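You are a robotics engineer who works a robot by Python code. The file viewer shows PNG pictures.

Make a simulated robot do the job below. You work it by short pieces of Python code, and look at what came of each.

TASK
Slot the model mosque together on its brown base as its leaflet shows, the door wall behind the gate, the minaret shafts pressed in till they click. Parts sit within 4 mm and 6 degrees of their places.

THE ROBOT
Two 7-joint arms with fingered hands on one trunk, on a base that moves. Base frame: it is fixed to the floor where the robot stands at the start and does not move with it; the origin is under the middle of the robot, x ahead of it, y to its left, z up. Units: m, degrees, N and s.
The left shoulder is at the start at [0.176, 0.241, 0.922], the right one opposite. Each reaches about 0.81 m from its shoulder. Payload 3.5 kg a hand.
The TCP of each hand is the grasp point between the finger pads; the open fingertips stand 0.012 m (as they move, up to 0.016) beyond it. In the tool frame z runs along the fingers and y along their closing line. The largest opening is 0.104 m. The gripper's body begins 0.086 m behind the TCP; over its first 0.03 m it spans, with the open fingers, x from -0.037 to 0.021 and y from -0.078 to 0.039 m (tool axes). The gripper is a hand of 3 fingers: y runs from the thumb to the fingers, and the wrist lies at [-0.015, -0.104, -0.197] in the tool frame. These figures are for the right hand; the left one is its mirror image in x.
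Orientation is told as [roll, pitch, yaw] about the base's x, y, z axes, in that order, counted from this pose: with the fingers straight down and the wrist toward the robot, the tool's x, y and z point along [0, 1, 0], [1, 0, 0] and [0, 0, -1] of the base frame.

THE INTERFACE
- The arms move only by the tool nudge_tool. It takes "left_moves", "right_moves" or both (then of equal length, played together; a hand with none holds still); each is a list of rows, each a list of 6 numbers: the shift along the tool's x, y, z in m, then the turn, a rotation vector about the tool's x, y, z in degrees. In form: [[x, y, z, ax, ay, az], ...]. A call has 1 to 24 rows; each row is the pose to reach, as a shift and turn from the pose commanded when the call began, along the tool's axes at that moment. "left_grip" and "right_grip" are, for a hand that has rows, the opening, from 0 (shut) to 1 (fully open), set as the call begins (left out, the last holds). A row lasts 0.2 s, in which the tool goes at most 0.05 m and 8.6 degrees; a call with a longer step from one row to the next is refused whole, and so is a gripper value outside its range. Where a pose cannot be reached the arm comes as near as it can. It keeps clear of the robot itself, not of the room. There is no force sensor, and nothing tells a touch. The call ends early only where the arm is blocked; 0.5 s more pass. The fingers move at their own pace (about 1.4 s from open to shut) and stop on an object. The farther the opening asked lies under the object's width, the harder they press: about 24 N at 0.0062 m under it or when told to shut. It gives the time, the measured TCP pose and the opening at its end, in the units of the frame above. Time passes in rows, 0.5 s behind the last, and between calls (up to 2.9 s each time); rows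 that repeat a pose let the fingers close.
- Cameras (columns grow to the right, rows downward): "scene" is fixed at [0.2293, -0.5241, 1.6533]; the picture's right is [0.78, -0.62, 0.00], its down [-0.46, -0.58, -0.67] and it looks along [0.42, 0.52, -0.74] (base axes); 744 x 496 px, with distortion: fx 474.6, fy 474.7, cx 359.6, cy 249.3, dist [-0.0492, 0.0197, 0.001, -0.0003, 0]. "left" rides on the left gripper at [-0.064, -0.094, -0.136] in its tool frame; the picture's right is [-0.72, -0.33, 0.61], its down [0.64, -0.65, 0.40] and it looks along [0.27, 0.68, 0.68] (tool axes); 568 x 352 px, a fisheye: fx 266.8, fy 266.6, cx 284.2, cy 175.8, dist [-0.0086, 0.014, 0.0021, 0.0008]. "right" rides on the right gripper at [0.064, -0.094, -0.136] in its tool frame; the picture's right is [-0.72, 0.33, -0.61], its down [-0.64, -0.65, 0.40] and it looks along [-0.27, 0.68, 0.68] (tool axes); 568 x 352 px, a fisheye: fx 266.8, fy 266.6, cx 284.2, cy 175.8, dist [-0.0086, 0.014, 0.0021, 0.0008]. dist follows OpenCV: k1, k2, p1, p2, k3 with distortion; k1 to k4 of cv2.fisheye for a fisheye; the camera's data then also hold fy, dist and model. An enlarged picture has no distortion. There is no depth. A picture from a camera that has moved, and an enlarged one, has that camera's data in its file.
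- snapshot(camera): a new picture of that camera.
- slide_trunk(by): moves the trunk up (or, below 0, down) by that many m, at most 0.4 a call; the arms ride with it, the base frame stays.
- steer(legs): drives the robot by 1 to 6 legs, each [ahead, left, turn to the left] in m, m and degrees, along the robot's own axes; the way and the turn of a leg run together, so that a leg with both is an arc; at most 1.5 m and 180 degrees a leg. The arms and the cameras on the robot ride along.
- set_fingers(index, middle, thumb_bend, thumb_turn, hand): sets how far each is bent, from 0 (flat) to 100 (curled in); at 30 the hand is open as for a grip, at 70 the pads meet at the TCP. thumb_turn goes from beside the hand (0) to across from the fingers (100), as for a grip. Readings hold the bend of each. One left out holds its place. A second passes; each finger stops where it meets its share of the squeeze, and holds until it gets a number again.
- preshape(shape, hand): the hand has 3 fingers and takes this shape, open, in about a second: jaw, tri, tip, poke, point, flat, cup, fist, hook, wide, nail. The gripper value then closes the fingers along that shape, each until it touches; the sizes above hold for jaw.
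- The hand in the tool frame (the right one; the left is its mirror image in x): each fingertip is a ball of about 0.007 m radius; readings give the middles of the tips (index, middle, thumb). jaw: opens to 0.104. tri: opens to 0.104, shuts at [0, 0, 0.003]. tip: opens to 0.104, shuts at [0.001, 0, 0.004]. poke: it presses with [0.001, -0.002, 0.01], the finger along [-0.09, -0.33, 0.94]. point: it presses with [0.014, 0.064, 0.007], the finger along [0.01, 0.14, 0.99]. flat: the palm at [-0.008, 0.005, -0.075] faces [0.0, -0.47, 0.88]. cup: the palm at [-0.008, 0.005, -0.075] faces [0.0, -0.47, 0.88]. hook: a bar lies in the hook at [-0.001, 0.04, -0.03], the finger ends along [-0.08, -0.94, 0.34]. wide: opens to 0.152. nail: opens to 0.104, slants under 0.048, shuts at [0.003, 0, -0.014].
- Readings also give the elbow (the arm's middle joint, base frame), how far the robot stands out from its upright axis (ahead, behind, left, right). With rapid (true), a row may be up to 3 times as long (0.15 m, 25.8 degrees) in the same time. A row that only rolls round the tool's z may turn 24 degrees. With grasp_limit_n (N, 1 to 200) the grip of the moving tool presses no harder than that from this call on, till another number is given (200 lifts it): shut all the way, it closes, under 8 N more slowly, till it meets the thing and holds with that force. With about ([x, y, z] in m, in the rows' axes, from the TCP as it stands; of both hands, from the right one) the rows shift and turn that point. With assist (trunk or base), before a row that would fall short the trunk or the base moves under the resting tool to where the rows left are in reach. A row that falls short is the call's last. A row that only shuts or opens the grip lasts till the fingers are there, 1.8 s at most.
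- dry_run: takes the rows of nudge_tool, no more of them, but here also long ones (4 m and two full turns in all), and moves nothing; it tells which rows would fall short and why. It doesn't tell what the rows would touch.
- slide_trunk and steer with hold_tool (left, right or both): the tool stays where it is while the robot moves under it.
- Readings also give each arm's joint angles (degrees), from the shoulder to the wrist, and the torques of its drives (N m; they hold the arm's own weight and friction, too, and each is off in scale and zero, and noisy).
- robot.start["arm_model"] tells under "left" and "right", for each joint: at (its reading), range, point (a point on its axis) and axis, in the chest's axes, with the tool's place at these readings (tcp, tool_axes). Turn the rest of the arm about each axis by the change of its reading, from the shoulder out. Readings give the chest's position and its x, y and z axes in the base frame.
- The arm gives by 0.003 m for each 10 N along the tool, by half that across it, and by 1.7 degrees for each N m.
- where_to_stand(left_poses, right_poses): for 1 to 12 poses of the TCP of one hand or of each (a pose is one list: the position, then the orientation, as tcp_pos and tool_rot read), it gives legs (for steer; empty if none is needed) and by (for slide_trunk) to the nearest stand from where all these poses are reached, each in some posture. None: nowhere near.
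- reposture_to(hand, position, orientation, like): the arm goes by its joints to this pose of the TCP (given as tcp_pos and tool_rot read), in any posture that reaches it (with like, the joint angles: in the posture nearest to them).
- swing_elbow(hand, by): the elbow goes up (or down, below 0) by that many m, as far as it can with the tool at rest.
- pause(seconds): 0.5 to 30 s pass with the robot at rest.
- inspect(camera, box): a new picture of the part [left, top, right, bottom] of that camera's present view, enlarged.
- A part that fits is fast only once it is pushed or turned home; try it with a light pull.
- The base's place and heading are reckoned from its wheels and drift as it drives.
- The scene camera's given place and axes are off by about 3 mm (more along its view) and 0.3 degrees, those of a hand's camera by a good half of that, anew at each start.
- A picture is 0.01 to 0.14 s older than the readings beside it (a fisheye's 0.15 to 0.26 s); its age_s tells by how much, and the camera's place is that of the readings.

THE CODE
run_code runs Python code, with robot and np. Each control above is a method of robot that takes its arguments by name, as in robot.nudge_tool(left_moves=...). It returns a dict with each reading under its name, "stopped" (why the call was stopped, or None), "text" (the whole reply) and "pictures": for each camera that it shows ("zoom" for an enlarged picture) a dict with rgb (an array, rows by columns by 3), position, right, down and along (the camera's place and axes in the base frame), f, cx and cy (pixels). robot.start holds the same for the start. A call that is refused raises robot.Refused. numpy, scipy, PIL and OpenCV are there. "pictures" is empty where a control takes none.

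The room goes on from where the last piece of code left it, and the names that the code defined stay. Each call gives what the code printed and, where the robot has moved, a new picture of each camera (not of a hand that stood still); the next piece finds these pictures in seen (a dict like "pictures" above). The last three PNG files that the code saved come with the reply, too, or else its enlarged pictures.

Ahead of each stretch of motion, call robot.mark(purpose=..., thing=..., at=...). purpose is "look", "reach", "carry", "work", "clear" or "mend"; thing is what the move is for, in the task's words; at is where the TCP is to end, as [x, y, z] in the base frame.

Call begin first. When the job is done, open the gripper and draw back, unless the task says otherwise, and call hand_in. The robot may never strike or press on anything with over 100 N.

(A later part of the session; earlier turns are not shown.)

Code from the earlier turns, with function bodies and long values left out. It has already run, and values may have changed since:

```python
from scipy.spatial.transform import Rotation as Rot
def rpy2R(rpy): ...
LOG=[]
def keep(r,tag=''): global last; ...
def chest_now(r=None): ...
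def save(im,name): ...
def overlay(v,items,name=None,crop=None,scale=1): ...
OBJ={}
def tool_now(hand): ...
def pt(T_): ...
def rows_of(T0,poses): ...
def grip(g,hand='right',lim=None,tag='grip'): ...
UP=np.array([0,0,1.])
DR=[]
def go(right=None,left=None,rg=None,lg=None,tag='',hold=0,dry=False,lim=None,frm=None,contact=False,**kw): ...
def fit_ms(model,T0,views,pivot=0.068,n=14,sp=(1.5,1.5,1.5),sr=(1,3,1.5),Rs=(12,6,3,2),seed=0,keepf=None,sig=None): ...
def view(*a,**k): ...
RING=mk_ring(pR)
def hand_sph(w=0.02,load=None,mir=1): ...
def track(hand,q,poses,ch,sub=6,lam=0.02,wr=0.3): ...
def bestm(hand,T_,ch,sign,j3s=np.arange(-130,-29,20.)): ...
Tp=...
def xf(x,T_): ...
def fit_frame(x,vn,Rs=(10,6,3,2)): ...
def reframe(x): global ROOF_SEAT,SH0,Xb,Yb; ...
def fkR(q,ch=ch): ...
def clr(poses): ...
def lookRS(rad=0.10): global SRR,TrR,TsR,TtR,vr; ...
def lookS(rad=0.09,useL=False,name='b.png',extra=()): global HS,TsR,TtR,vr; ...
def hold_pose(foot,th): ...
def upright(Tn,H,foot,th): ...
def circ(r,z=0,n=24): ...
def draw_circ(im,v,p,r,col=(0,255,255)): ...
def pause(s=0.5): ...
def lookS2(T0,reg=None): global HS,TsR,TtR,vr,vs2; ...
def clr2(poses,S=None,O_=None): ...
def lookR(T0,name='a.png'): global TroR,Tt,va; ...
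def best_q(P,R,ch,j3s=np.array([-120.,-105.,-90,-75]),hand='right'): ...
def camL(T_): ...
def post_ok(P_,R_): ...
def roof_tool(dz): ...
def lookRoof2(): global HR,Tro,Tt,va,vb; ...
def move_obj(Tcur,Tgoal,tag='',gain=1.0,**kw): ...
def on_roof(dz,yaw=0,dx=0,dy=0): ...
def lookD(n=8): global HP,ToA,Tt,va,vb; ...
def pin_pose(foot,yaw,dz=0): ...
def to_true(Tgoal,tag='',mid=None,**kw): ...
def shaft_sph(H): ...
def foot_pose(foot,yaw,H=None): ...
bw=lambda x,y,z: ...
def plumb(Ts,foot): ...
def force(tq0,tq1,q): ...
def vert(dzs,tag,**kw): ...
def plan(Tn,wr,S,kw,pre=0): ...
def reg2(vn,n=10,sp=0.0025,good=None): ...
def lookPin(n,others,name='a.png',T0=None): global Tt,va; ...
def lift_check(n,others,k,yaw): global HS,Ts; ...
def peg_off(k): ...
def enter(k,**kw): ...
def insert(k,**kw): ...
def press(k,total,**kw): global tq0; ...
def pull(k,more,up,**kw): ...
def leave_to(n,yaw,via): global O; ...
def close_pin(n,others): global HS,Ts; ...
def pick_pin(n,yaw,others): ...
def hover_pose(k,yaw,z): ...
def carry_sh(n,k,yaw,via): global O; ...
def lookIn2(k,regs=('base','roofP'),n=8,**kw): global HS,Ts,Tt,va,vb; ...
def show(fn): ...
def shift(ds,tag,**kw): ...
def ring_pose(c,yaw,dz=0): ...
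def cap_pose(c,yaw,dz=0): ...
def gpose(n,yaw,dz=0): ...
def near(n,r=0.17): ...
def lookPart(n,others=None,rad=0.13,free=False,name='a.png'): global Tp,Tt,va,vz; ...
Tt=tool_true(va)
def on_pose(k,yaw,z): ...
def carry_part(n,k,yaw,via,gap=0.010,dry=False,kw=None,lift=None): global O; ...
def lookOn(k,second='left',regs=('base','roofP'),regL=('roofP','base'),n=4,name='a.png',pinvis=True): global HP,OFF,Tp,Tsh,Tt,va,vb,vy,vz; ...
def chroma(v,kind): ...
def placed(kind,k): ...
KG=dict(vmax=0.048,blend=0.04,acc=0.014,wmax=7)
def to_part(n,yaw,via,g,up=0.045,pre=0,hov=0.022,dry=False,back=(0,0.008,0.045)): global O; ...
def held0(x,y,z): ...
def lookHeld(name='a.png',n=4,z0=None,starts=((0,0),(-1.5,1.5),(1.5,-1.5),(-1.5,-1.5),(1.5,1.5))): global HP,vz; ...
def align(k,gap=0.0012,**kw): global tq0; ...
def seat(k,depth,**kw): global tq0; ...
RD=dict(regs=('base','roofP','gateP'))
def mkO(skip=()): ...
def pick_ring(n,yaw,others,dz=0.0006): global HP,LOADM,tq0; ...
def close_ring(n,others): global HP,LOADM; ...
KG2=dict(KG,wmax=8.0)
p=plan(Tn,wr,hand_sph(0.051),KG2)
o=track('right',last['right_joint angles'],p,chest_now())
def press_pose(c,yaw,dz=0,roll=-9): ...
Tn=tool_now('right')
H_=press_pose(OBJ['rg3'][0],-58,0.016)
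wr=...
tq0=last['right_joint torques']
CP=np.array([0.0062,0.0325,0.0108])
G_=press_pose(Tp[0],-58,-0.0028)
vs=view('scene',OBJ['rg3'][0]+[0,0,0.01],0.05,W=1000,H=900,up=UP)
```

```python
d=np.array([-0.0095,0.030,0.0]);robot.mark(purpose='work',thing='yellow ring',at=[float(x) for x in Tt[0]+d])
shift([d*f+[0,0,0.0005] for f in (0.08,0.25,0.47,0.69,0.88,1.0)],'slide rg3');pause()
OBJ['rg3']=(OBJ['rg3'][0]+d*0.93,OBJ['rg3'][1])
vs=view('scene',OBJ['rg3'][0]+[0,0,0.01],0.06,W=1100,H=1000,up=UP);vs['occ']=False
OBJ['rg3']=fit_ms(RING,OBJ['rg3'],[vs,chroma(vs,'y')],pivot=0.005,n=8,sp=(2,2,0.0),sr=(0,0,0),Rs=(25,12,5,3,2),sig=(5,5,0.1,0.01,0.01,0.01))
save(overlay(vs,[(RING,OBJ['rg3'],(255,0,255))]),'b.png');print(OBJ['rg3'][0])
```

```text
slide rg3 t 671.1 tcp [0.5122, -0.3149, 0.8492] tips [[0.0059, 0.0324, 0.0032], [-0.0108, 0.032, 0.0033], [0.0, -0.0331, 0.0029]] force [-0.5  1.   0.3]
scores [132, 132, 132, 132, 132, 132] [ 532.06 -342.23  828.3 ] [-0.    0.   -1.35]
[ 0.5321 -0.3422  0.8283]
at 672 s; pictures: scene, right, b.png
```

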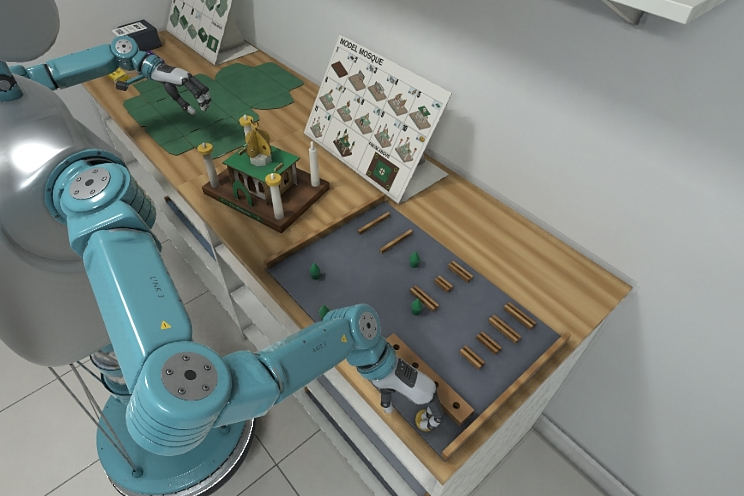

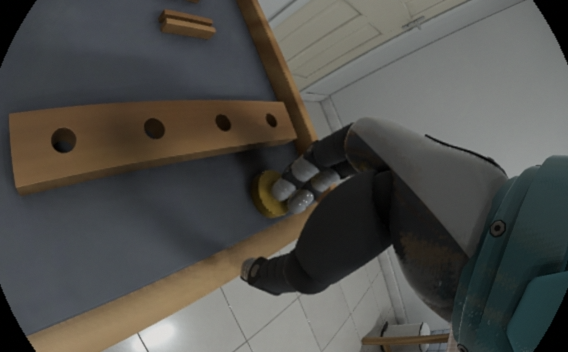

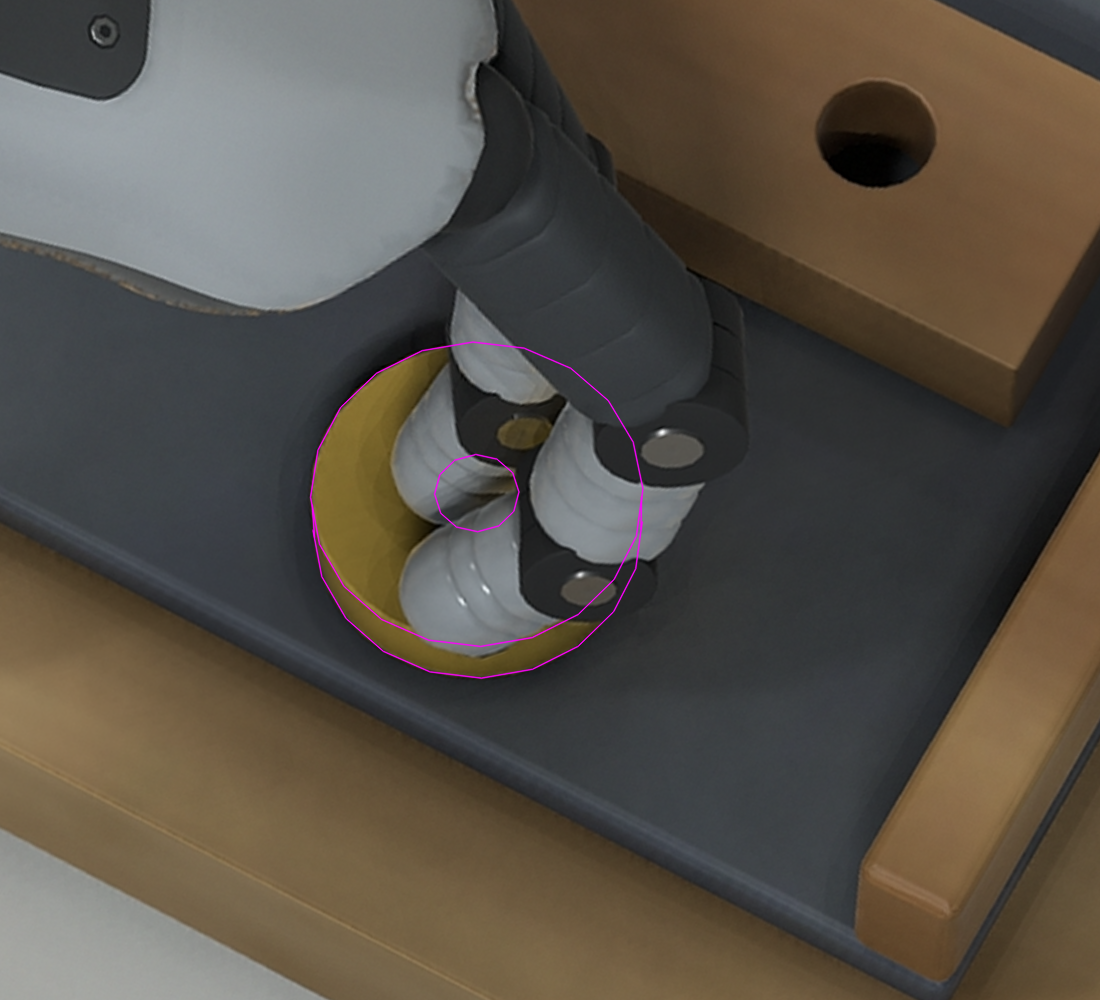

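```python
Tn=tool_now('right');O=mkO();H_=gpose('rg3',-64,0.019);kw=dict(vmax=0.014,acc=0.006,blend=0.008,wmax=4)
wr=[(Tn[0]+[0,0,0.012],Tn[1]),H_]
plan(Tn,wr+[gpose('rg3',-64)],hand_sph(0.051),kw)
cl=clr2([gpose('rg3',-64),H_],hand_sph(0.051));print(cl)
if cl['holder'][0]>3:
    robot.mark(purpose='reach',thing='yellow ring',at=[float(x) for x in gpose('rg3',-64)[0]])
    go(right=wr,frm=Tn,tag='over rg3',**kw);pause();lookPart('rg3',others=['rg3'],rad=0.12)
```

```text
rows 7 {'rg3': (-2, 0), 'rim': (6, 89), 'holder': (7, 89)} q end [112, 114, -132, 101, 36, -55, 88] margin 15 j6max -55 err 0.0 acc 9
{'rg3': (7, 0), 'rim': (6, 0), 'holder': (7, 0)}
right t 673.1 rows 5 at [ 532.8 -340.2  857.8] [ -0.05   0.02 -64.  ] err [-0.7  1.4 -0.5] [-0.    0.06  0.  ] w 0.0497 q [110.3, 115.8, -126.6, 103.6, 37.5, -57.9, 84.7] tq [0.92, -2.78, 5.38, 1.18, -0.57, 0.17, 0.19]
reg ('right', 673.6) [-0.88 -0.81  0.29] [-0.011  0.003 -0.003] 103
scores [201, 201, 201, 201, 201, 201] [ 532.08 -342.16  828.35] [ 0.    0.   -1.35]
in tool [-0.2  1.2 29.6] off [0.  0.1 0.1] axis [ 0. -0.  1.] tool [ 531.7 -341.   857.9] [ -0.07  -0.01 -63.98]
at 674 s; pictures: scene, right, a.png
```

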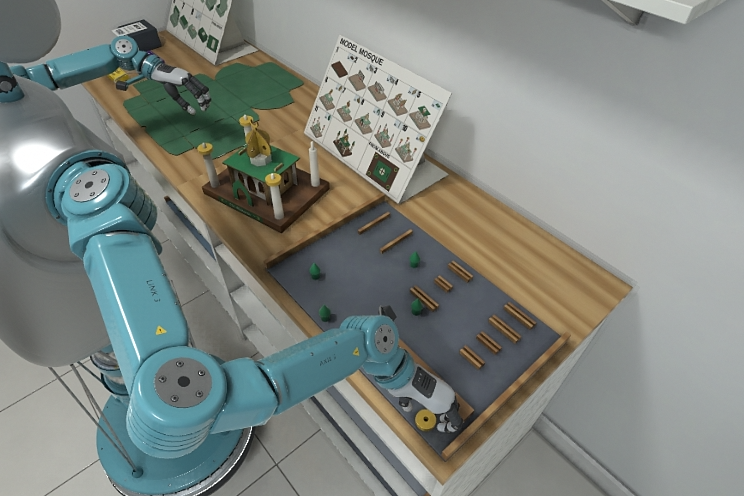

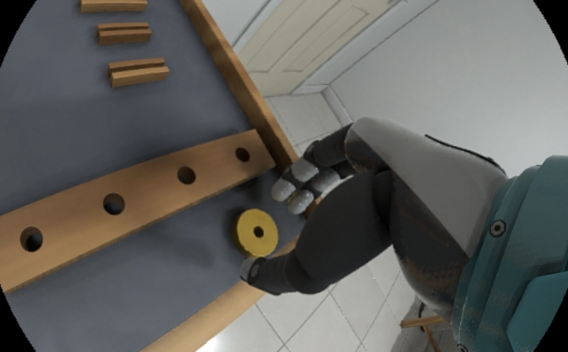

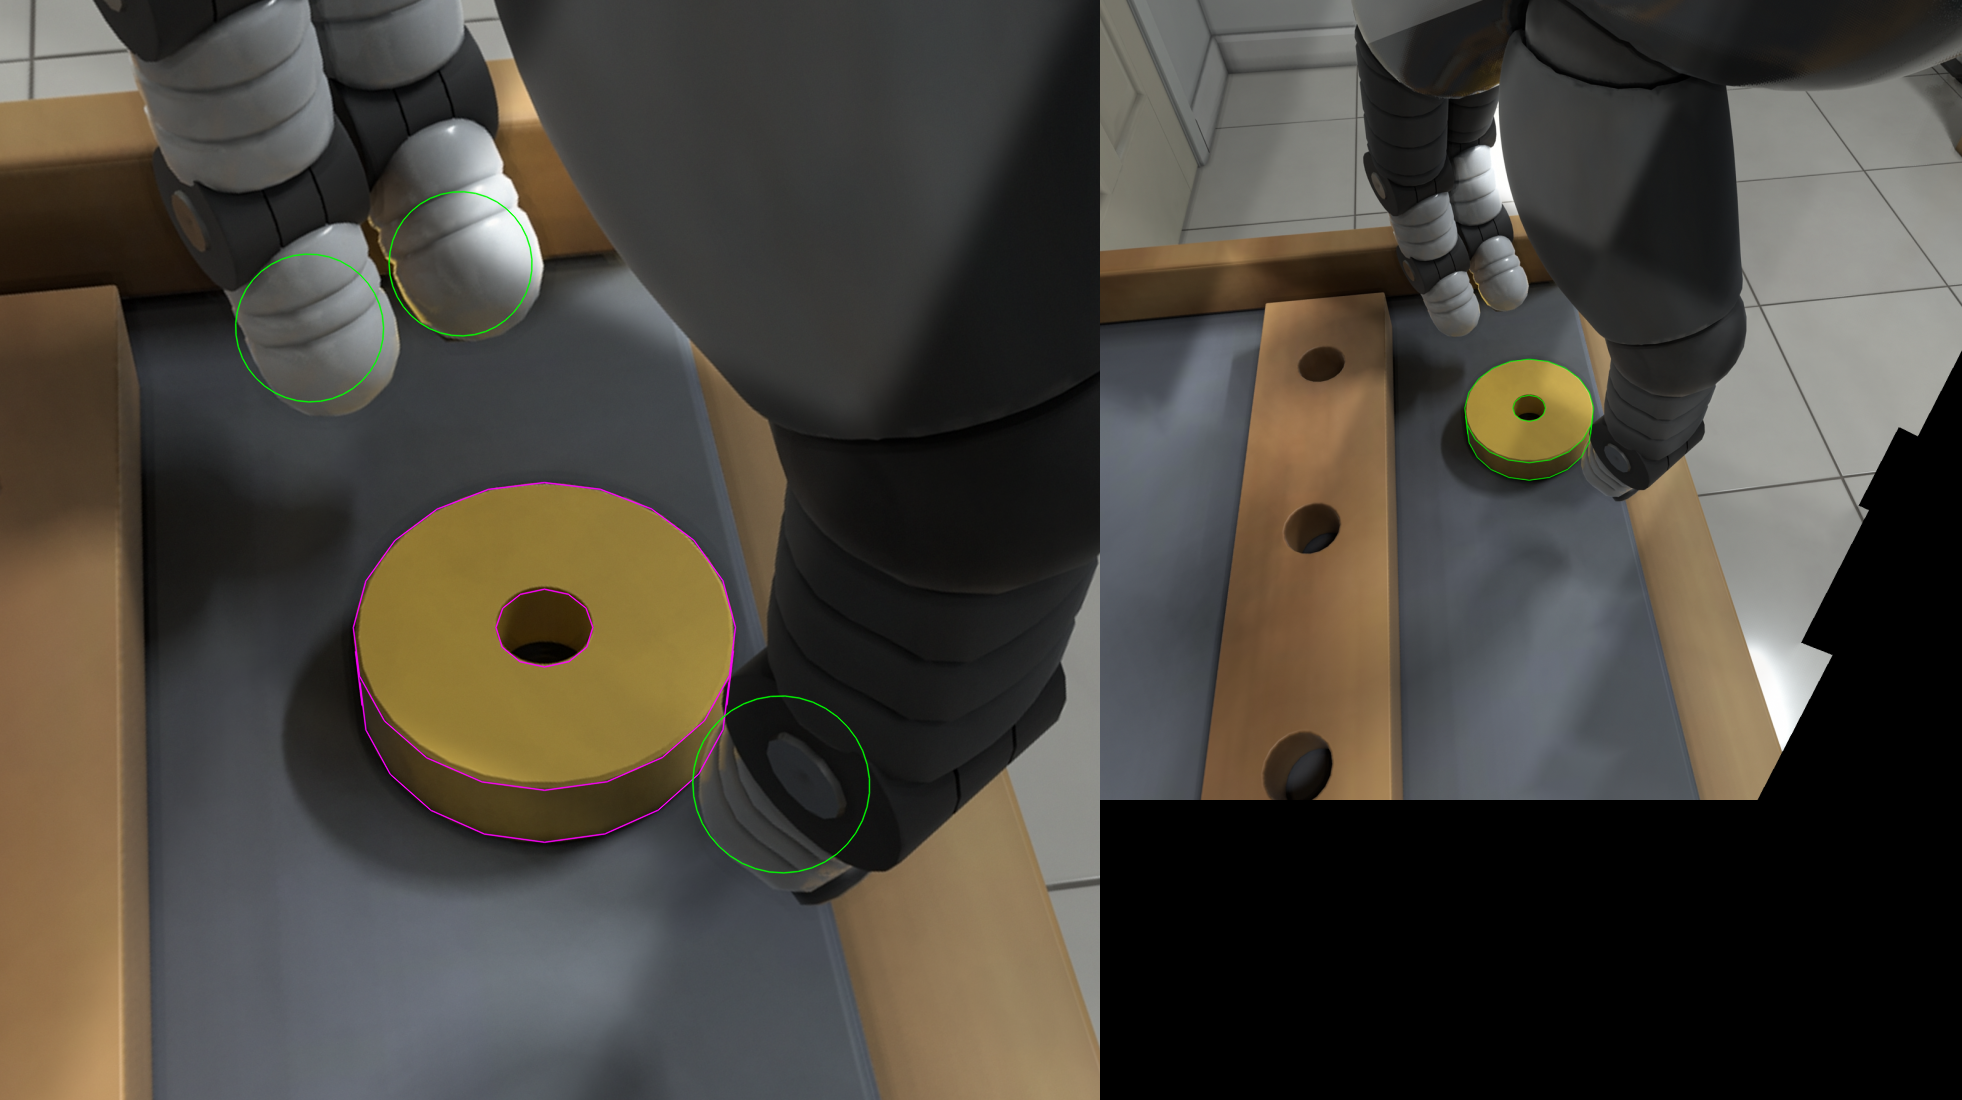

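```python
pick_ring('rg3',-64,['rg3'])
```

```text
right t 674.6 rows 4 at [ 535.3 -342.1  840.4] [ -0.06   0.03 -63.89] err [ 0.9 -1.5  0.8] [-0.01  0.07  0.11] w 0.0497 q [111.0, 113.7, -131.2, 101.2, 35.7, -55.0, 88.2] tq [1.26, -3.43, 5.21, 0.81, -0.53, 0.1, 0.18]
force [-0.5 -0.   0.1]
reg ('right', 675.1) [-1.77  0.52 -1.08] [ 0.002  0.011 -0.007] 72
scores [202, 202, 202, 202, 202, 202] [ 532.1  -342.13  828.37] [ 0.    0.   -1.35]
in tool [-1.6  0.  11.2] off [0.  0.1 0.1] axis [ 0. -0.  1.] tool [ 533.6 -341.4  839.6] [ -0.06   0.03 -63.86]
trim [-0.   0.3  0.2]
force [-0.2  0.2  0.2] [[0.0055, 0.0191, 0.0041], [-0.0108, 0.0227, 0.0045], [-0.0001, -0.0232, 0.0031]] 0.0294
scores [172, 123, 69, 56, 51] held [-4.8 -4.2  8. ] axis [-0.025  0.063 -0.998] [[0.0055, 0.0191, 0.0041], [-0.0108, 0.0227, 0.0045], [-0.0001, -0.0232, 0.0031]]
at 678 s; pictures: scene, right, a.png
```

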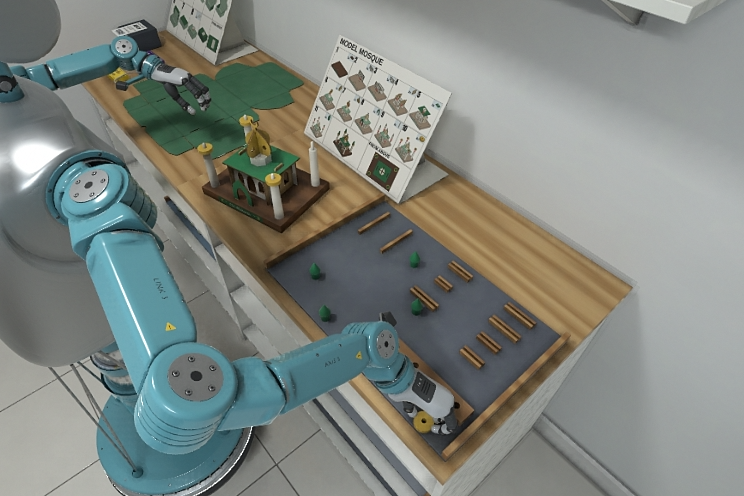

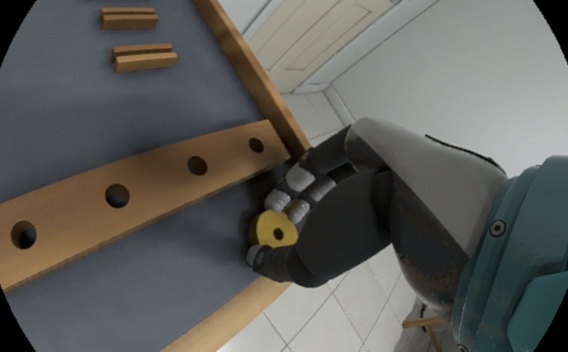

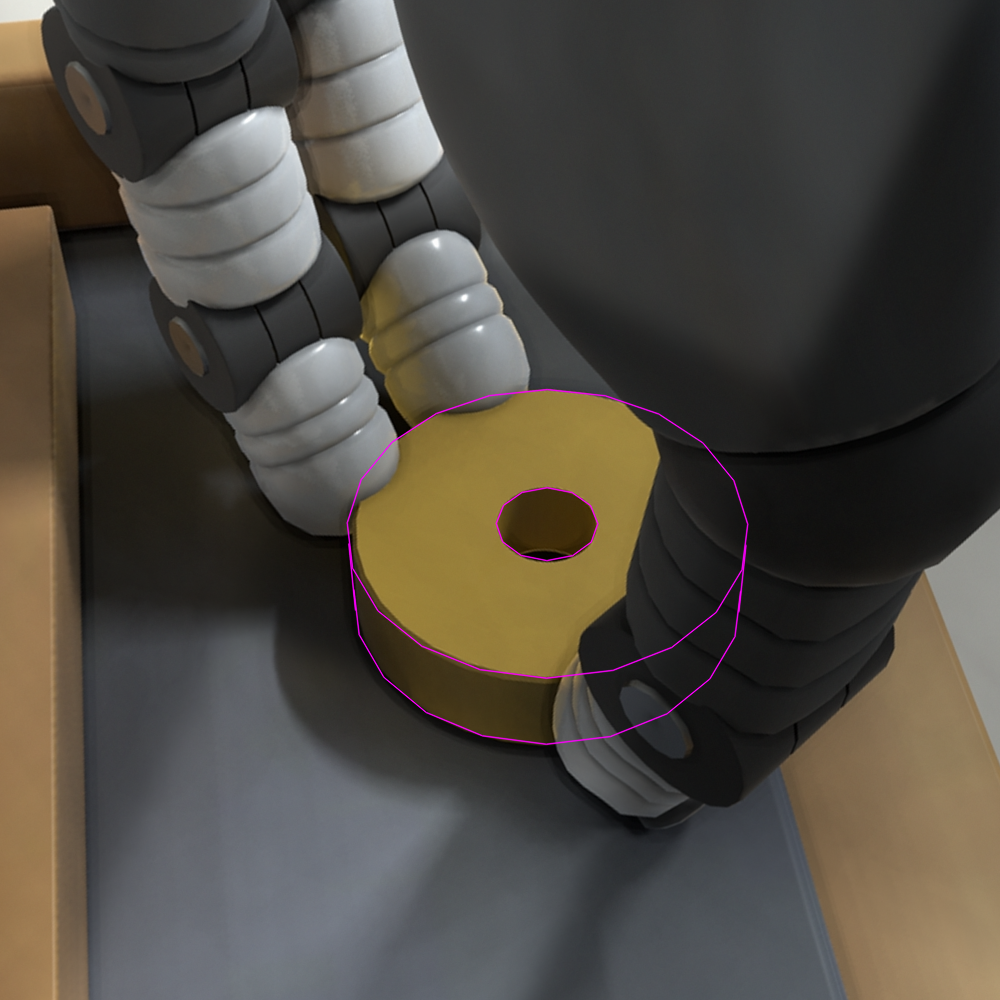

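```python
HP=held0(-5.6,-2.5,10.3);lookHeld(starts=((0,0),(-1,0),(0,-1),(1,1)))
vs=view('scene',OBJ['rg3'][0]+[0,0,0.01],0.06,W=1100,H=1000,up=UP);vs['occ']=False
Tq=fit_ms(RING,(OBJ['rg3'][0]+[-0.004,0,0],OBJ['rg3'][1]),[vs,chroma(vs,'y')],pivot=0.005,n=8,sp=(2,2,0.0),sr=(0,0,0),Rs=(25,12,5,3,2),sig=(5,5,0.1,0.01,0.01,0.01))
print('moved',np.round((Tq[0]-OBJ['rg3'][0])*1000,1),'in tool',np.round(Tt[1].T@(Tq[0]-Tt[0])*1000,1))
save(overlay(vs,[(RING,Tq,(255,0,255))]),'b.png')
for t,r in LOG:
    if t=='grip ring': print(r['clock'],r['right_fingertips'],r['right_bend'],r['right_width'])
```

```text
scores [166, 165, 163, 160] held [-4.3 -5.2  7. ] axis [-0.052  0.05  -0.997] [[0.0055, 0.0191, 0.0041], [-0.0108, 0.0227, 0.0045], [-0.0001, -0.0232, 0.0031]]
scores [197, 197, 197, 197, 197, 197] [ 527.08 -342.06  828.3 ] [ 0.   -0.   -1.35]
moved [-5.   0.2  0. ] in tool [-6.1 -2.2 11.3]
610.8 [[0.006, 0.0224, 0.0044], [-0.0112, 0.0238, 0.0042], [-0.0007, -0.0237, 0.0034]] [59.0, 58.0, 58.0, 100.0] 0.0312
631.3 [[0.0058, 0.0218, 0.0038], [-0.0105, 0.0236, 0.0039], [0.0002, -0.0204, 0.003]] [59.0, 58.0, 59.0, 100.0] 0.0305
652.8 [[0.0056, 0.0231, 0.0039], [-0.0111, 0.0233, 0.0029], [0.0001, -0.0229, 0.003]] [58.0, 58.0, 58.0, 100.0] 0.0318
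677.1 [[0.0055, 0.0191, 0.0041], [-0.0108, 0.0227, 0.0045], [-0.0001, -0.0232, 0.0031]] [61.0, 59.0, 58.0, 100.0] 0.0294
at 678 s; pictures: a.png, b.png
```

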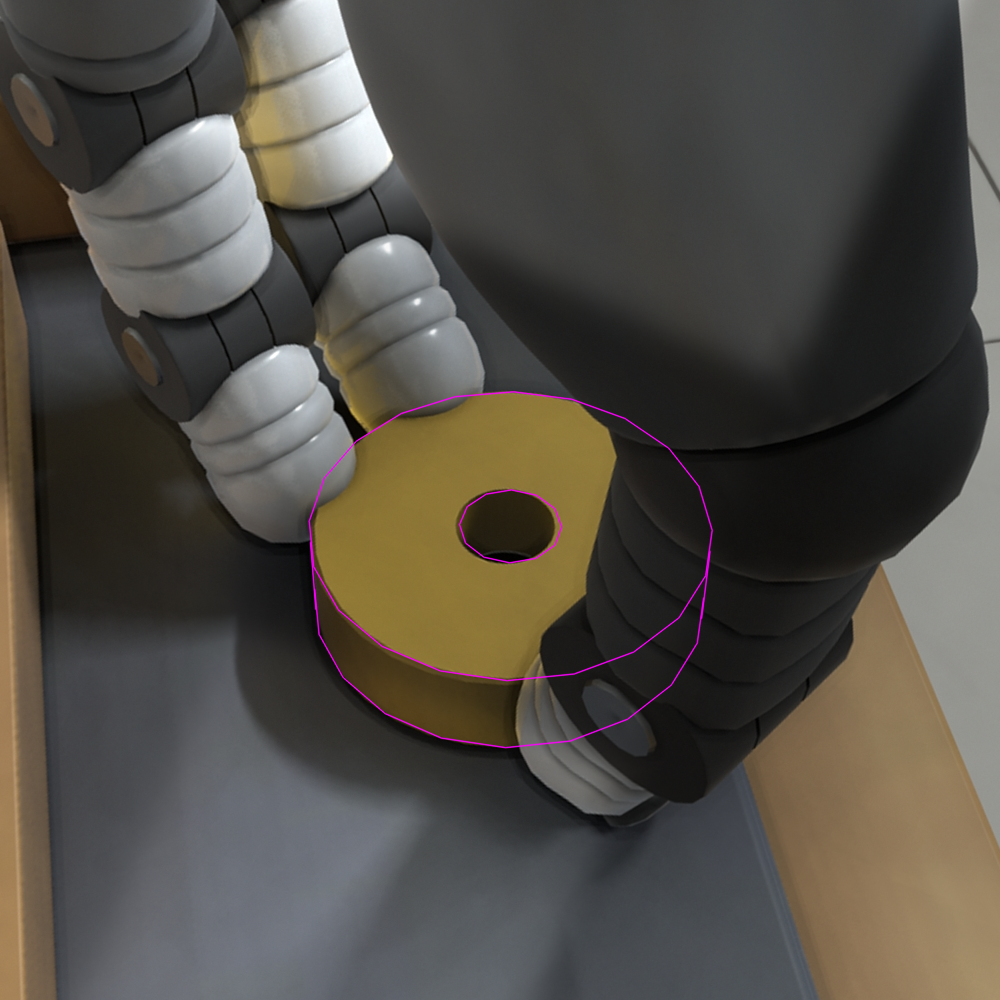

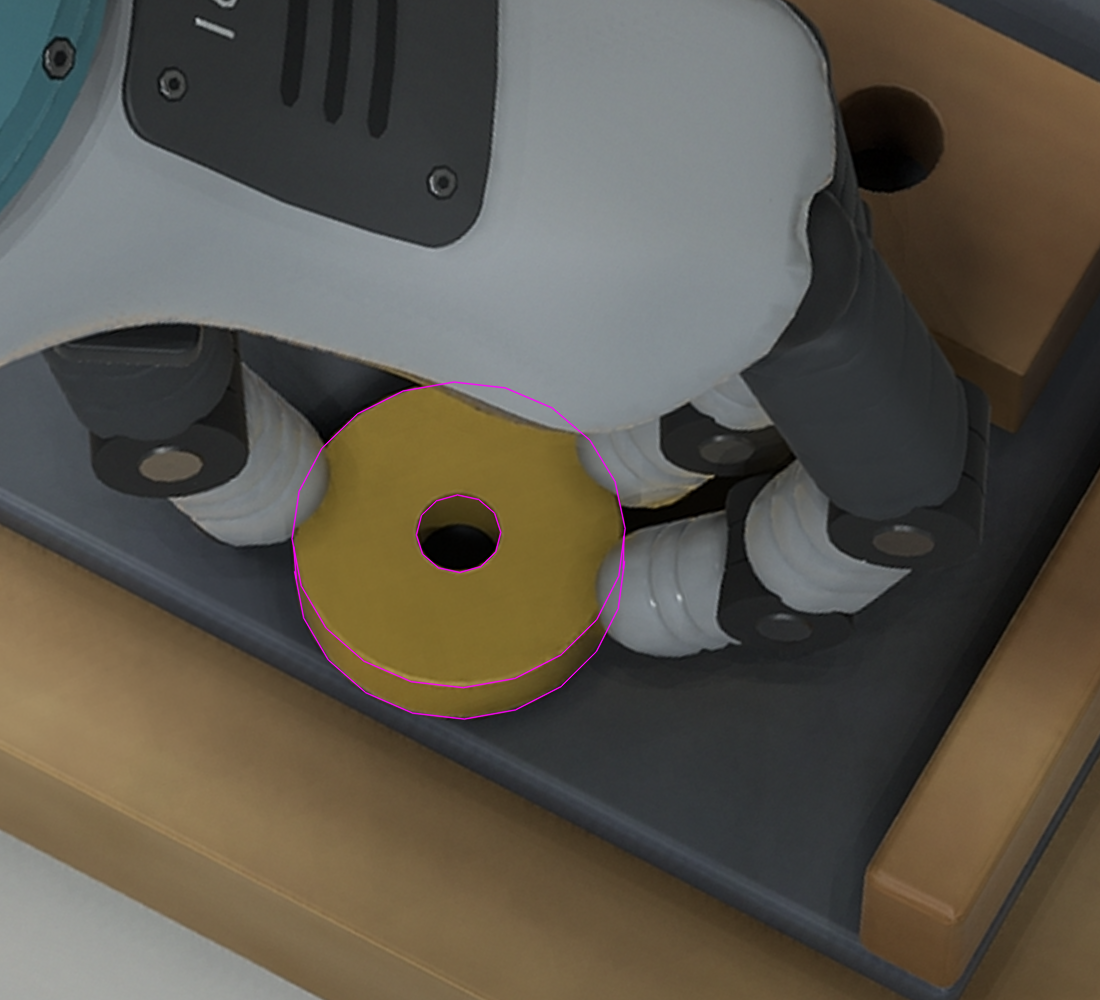

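```python
robot.mark(purpose='mend',thing='yellow ring',at=[0.528,-0.342,0.839])
OBJ['rg3']=Tq;d=np.array([-0.0055,-0.0016,0.0])
r=keep(robot.nudge_tool(right_moves=[[float(x) for x in d*f]+[0,0,0] for f in (0,0.1,0.55,1.0)],right_grip=0.41),'recentre');pause()
print(last['right_fingertips']);lookPart('rg3',others=['rg3'],rad=0.12)
```

```text
[[0.0051, 0.0282, 0.0037], [-0.0108, 0.0288, 0.0041], [-0.0014, -0.0295, 0.0022]]
reg ('right', 680.2) [-0.98  1.3  -1.07] [ 0.001  0.004 -0.005] 96
scores [181, 181, 181, 181, 181, 181] [ 527.05 -342.09  828.25] [ 0.   -0.   -1.35]
in tool [-0.6 -0.8 10.8] off [-0.  -0.  -0.1] axis [-0. -0.  1.] tool [ 527.9 -342.5  839. ] [  0.03  -0.06 -63.86]
at 680 s; pictures: scene, right, a.png
```

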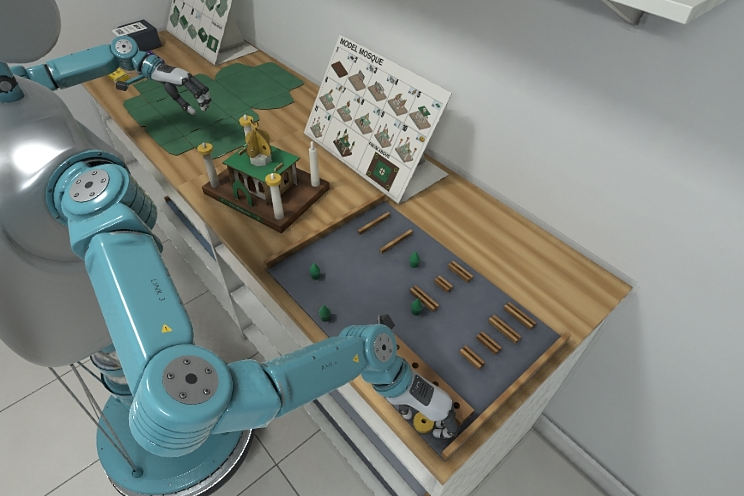

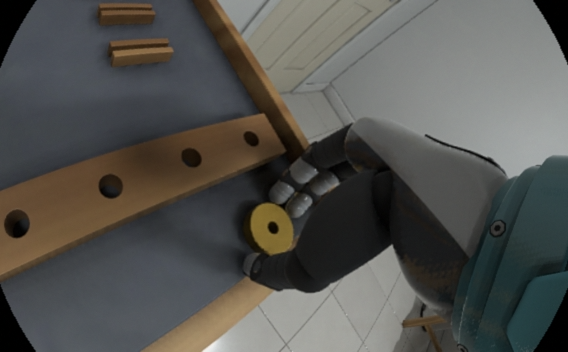

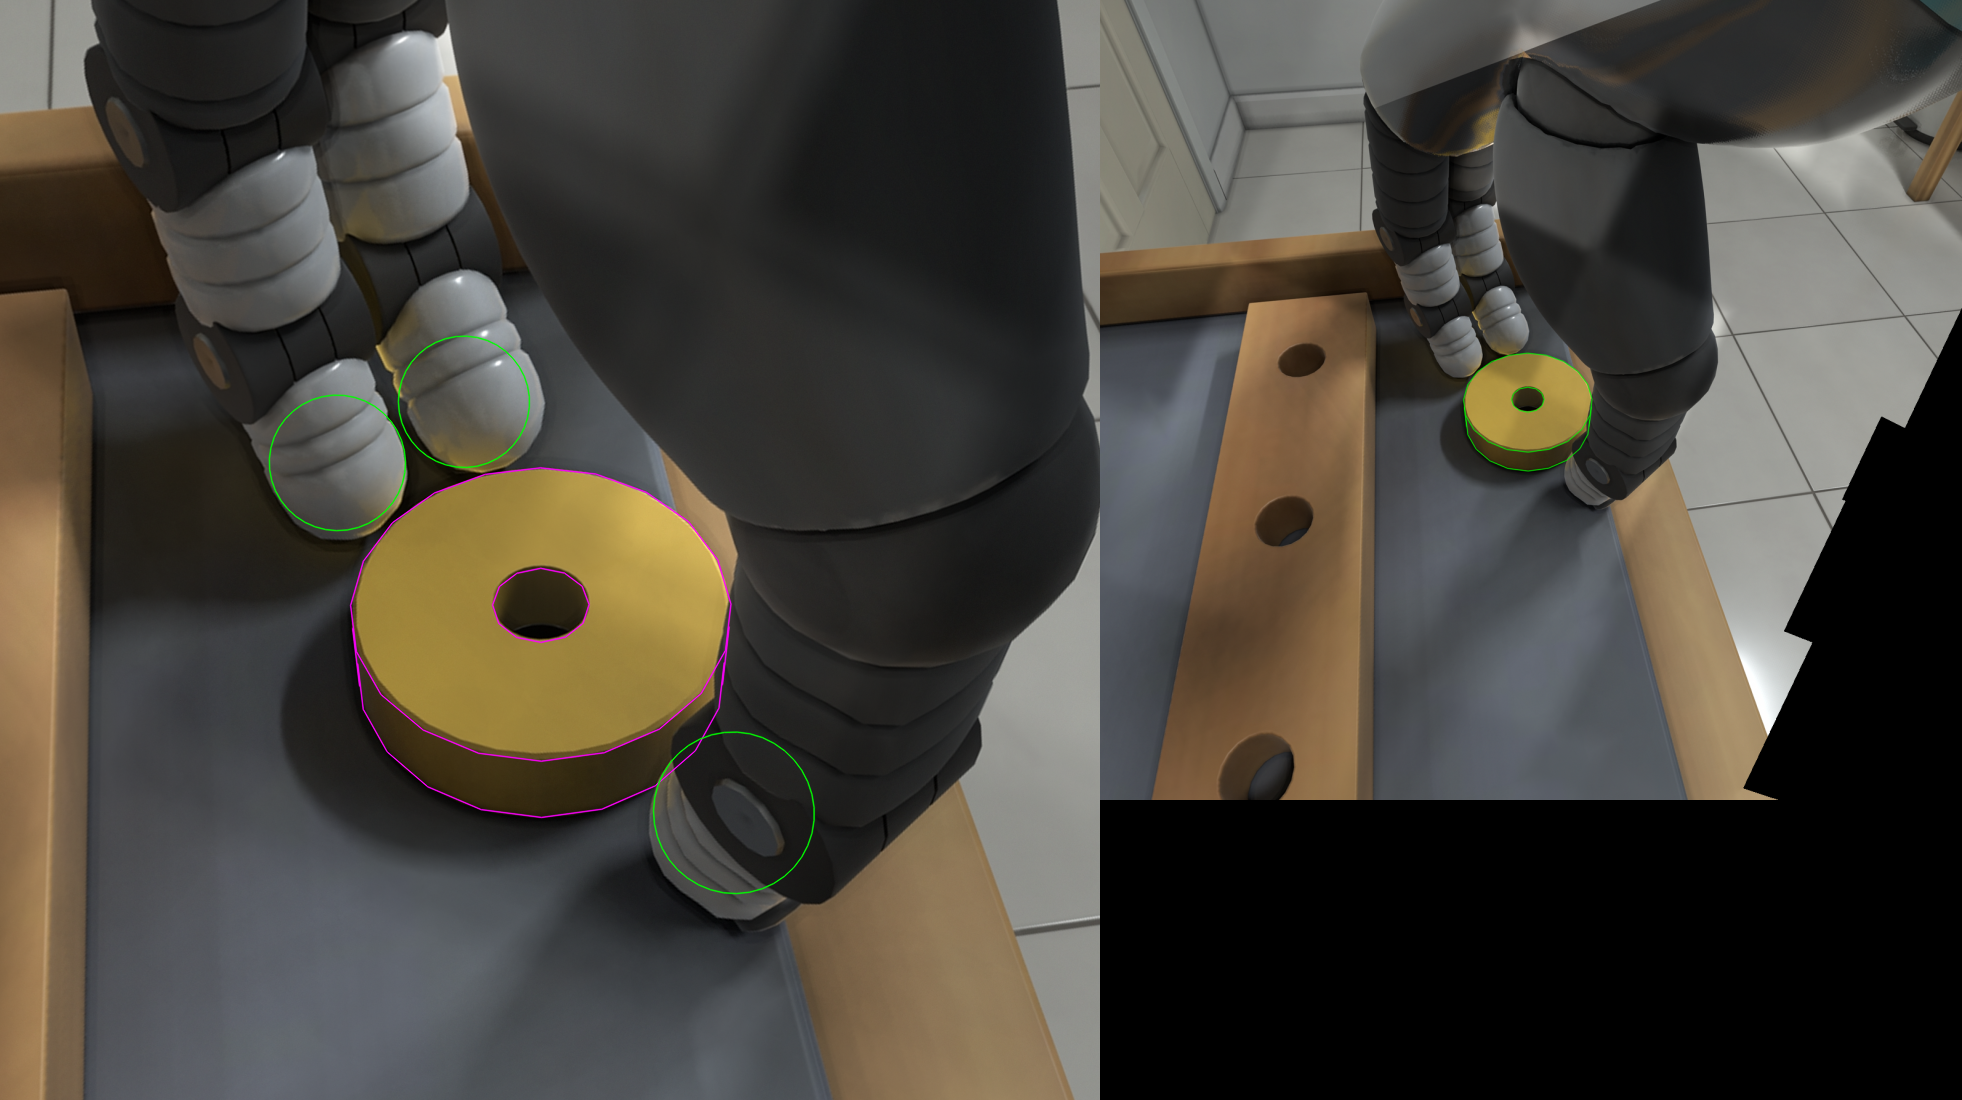

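```python
r=grip(0.27,lim=3.5,tag='grip ring');pause();print(last['right_fingertips'],last['right_width'])
HP=held0(-1.5,-0.6,10.5);lookHeld()
```

```text
t 681.3 w 0.0302 [59.0, 58.0, 58.0, 100.0] [[0.0056, 0.0208, 0.004], [-0.0112, 0.0224, 0.004], [0.0004, -0.0235, 0.002]] [0.5284, -0.3411, 0.8399] [-0.2, 0.0, -63.8]
[[0.0058, 0.0217, 0.0036], [-0.0112, 0.0224, 0.004], [0.0002, -0.022, 0.0024]] 0.0303
scores [194, 191, 189, 107, 95] held [-1.7 -4.3  6.7] axis [-0.038  0.061 -0.997] [[0.0058, 0.0217, 0.0036], [-0.0112, 0.0224, 0.004], [0.0002, -0.022, 0.0024]]
at 682 s; pictures: scene, right, a.png
```

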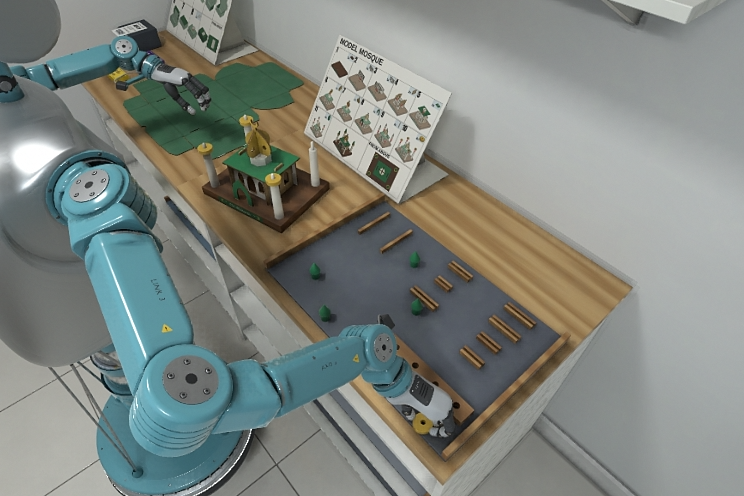

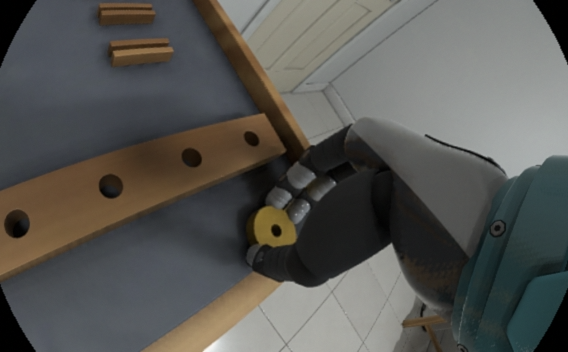

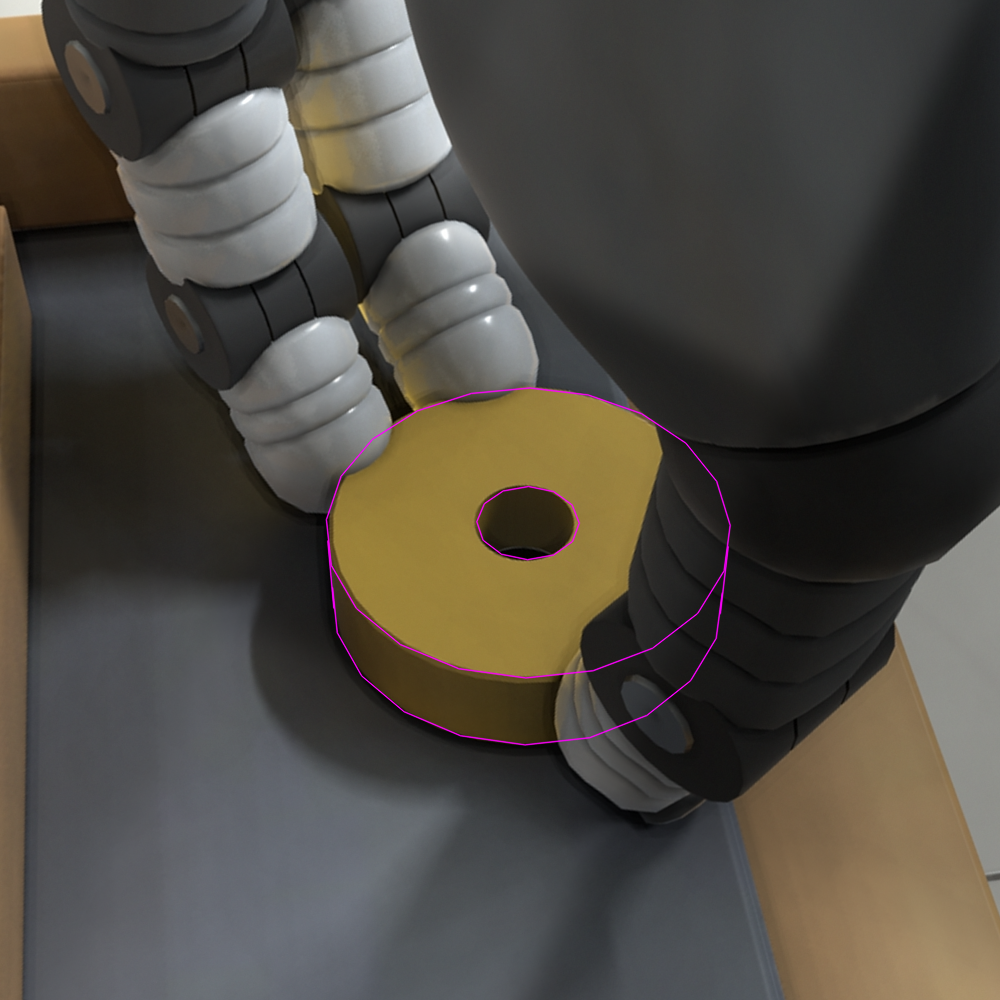

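```python
vs=view('scene',OBJ['rg3'][0]+[0,0,0.01],0.06,W=1100,H=1000,up=UP);vs['occ']=False
Tq=fit_ms(RING,(OBJ['rg3'][0]+[-0.002,0,0],OBJ['rg3'][1]),[vs,chroma(vs,'y')],pivot=0.005,n=6,sp=(1.5,1.5,0.0),sr=(0,0,0),Rs=(25,12,5,3,2),sig=(5,5,0.1,3,3,0.01))
pin_=Tt[1].T@(Tq[0]-Tt[0]);print('in tool',np.round(pin_*1000,1),np.round(Tq[1][:,2],3));HP=held0(*(pin_*1000))
save(overlay(vs,[(RING,Tq,(255,0,255))]),'b.png')
kw4=dict(vmax=0.048,wmax=7.5,blend=0.045,acc=0.012)
for yaw in (25,35,45):
    via=[(np.array([0.575,-0.26,0.93]),rpy2R([0,0,-48])),(np.array([0.725,0.14,1.015]),rpy2R([0,0,yaw-20]))]
    carry_part('rg3','B',yaw,via,lift=0.04,dry=True,kw=kw4)
```

```text
scores [192, 192, 192, 191, 173, 173] [ 524.36 -342.64  828.3 ] [ 0.69 -0.34 -1.35]
in tool [-3.3 -1.4 10.7] [-0.006 -0.012  1.   ]
rows 22 {'rim': (12, 0), 'shB': (11, 89), 'holder': (15, 0)} q end [106, 30, -105, 94, 65, -56, 60] margin 14 j6max -55 err 0.2 acc 19
not run {}
rows 22 {'rim': (12, 0), 'shB': (10, 89), 'holder': (15, 0)} q end [105, 32, -105, 93, 71, -50, 46] margin 14 j6max -50 err 0.2 acc 19
not run {}
rows 22 {'rim': (12, 0), 'shB': (10, 89), 'holder': (15, 0)} q end [105, 33, -104, 91, 79, -46, 29] margin 15 j6max -46 err 0.2 acc 20
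not run {}
at 682 s; pictures: b.png
```

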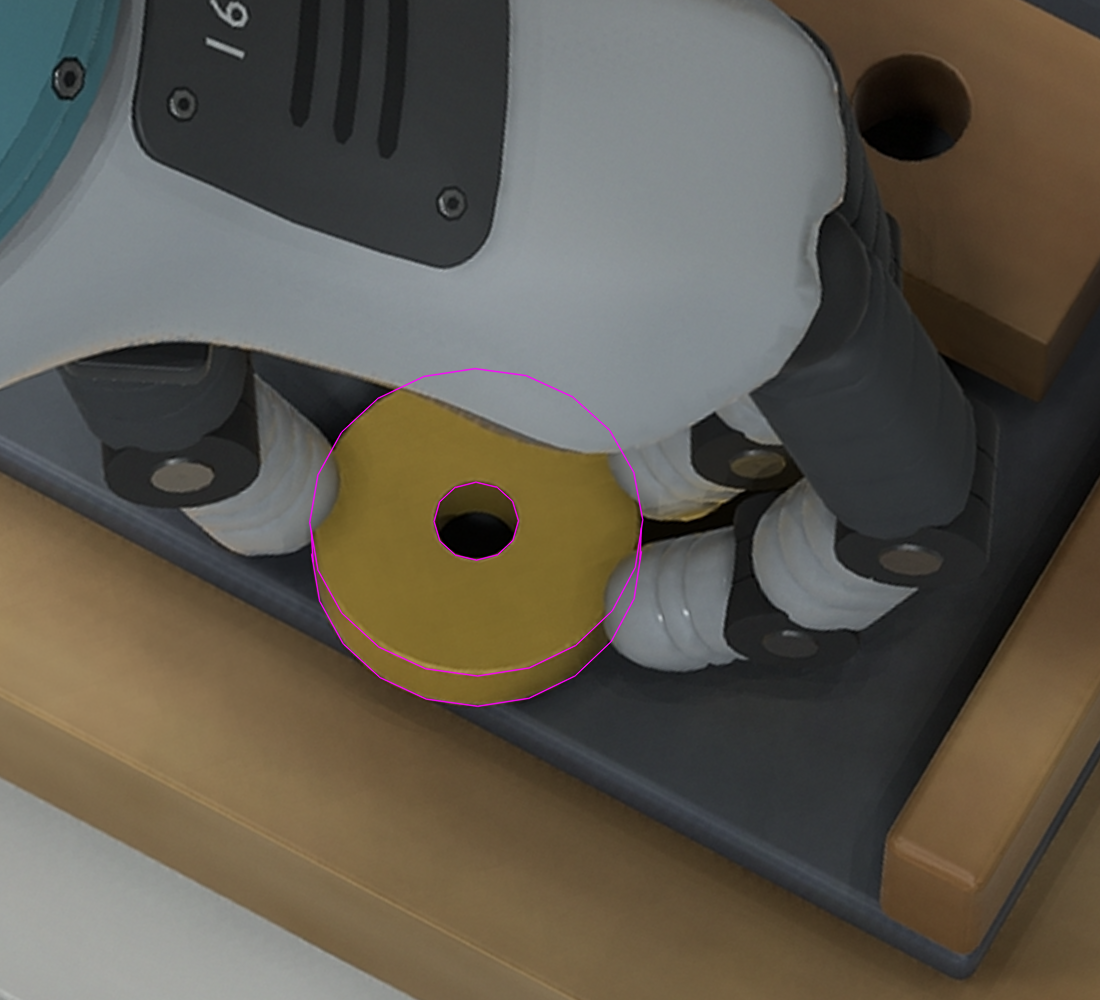

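```python
via=[(np.array([0.575,-0.26,0.93]),rpy2R([0,0,-48])),(np.array([0.725,0.14,1.015]),rpy2R([0,0,22]))]
if carry_part('rg3','B',42,via,lift=0.04,kw=kw4): lookOn('B')
```

```text
rows 22 {'rim': (12, 0), 'shB': (10, 89), 'holder': (15, 0)} q end [105, 33, -104, 91, 76, -47, 34] margin 14 j6max -47 err 0.2 acc 20
right t 686.6 rows 22 at [762.9 295.7 997.9] [ 0.41 -0.12 41.76] err [3.  2.2 1. ] [ 0.39  0.19 -0.24] w 0.03 q [104.7, 32.1, -104.5, 90.4, 77.0, -46.8, 34.0] tq [14.58, -0.16, 5.84, -0.2, -0.24, 0.54, 0.18]
reg ('right', 687.1) [ 1.12 -0.49 -0.86] [0.144 0.075 0.237] 550
reg ('left', 687.1) [ 2.48 -2.33  0.52] [0.045 0.053 0.209] 461
scores [205, 205, 191, 167] [764.36 291.9  987.03] [  0.92   0.73 132.01]
pin vs nominal [ 0.4 -0.3 -0.3] part bottom vs pin top [ 2.9  2.2 11.2] axis [0.003 0.02  1.   ] held [-3.7 -2.1  9.8] tq [15.13, 0.59, 5.94, -0.2, -0.16, 0.46, 0.14]
at 687 s; pictures: scene, right, a.png
```

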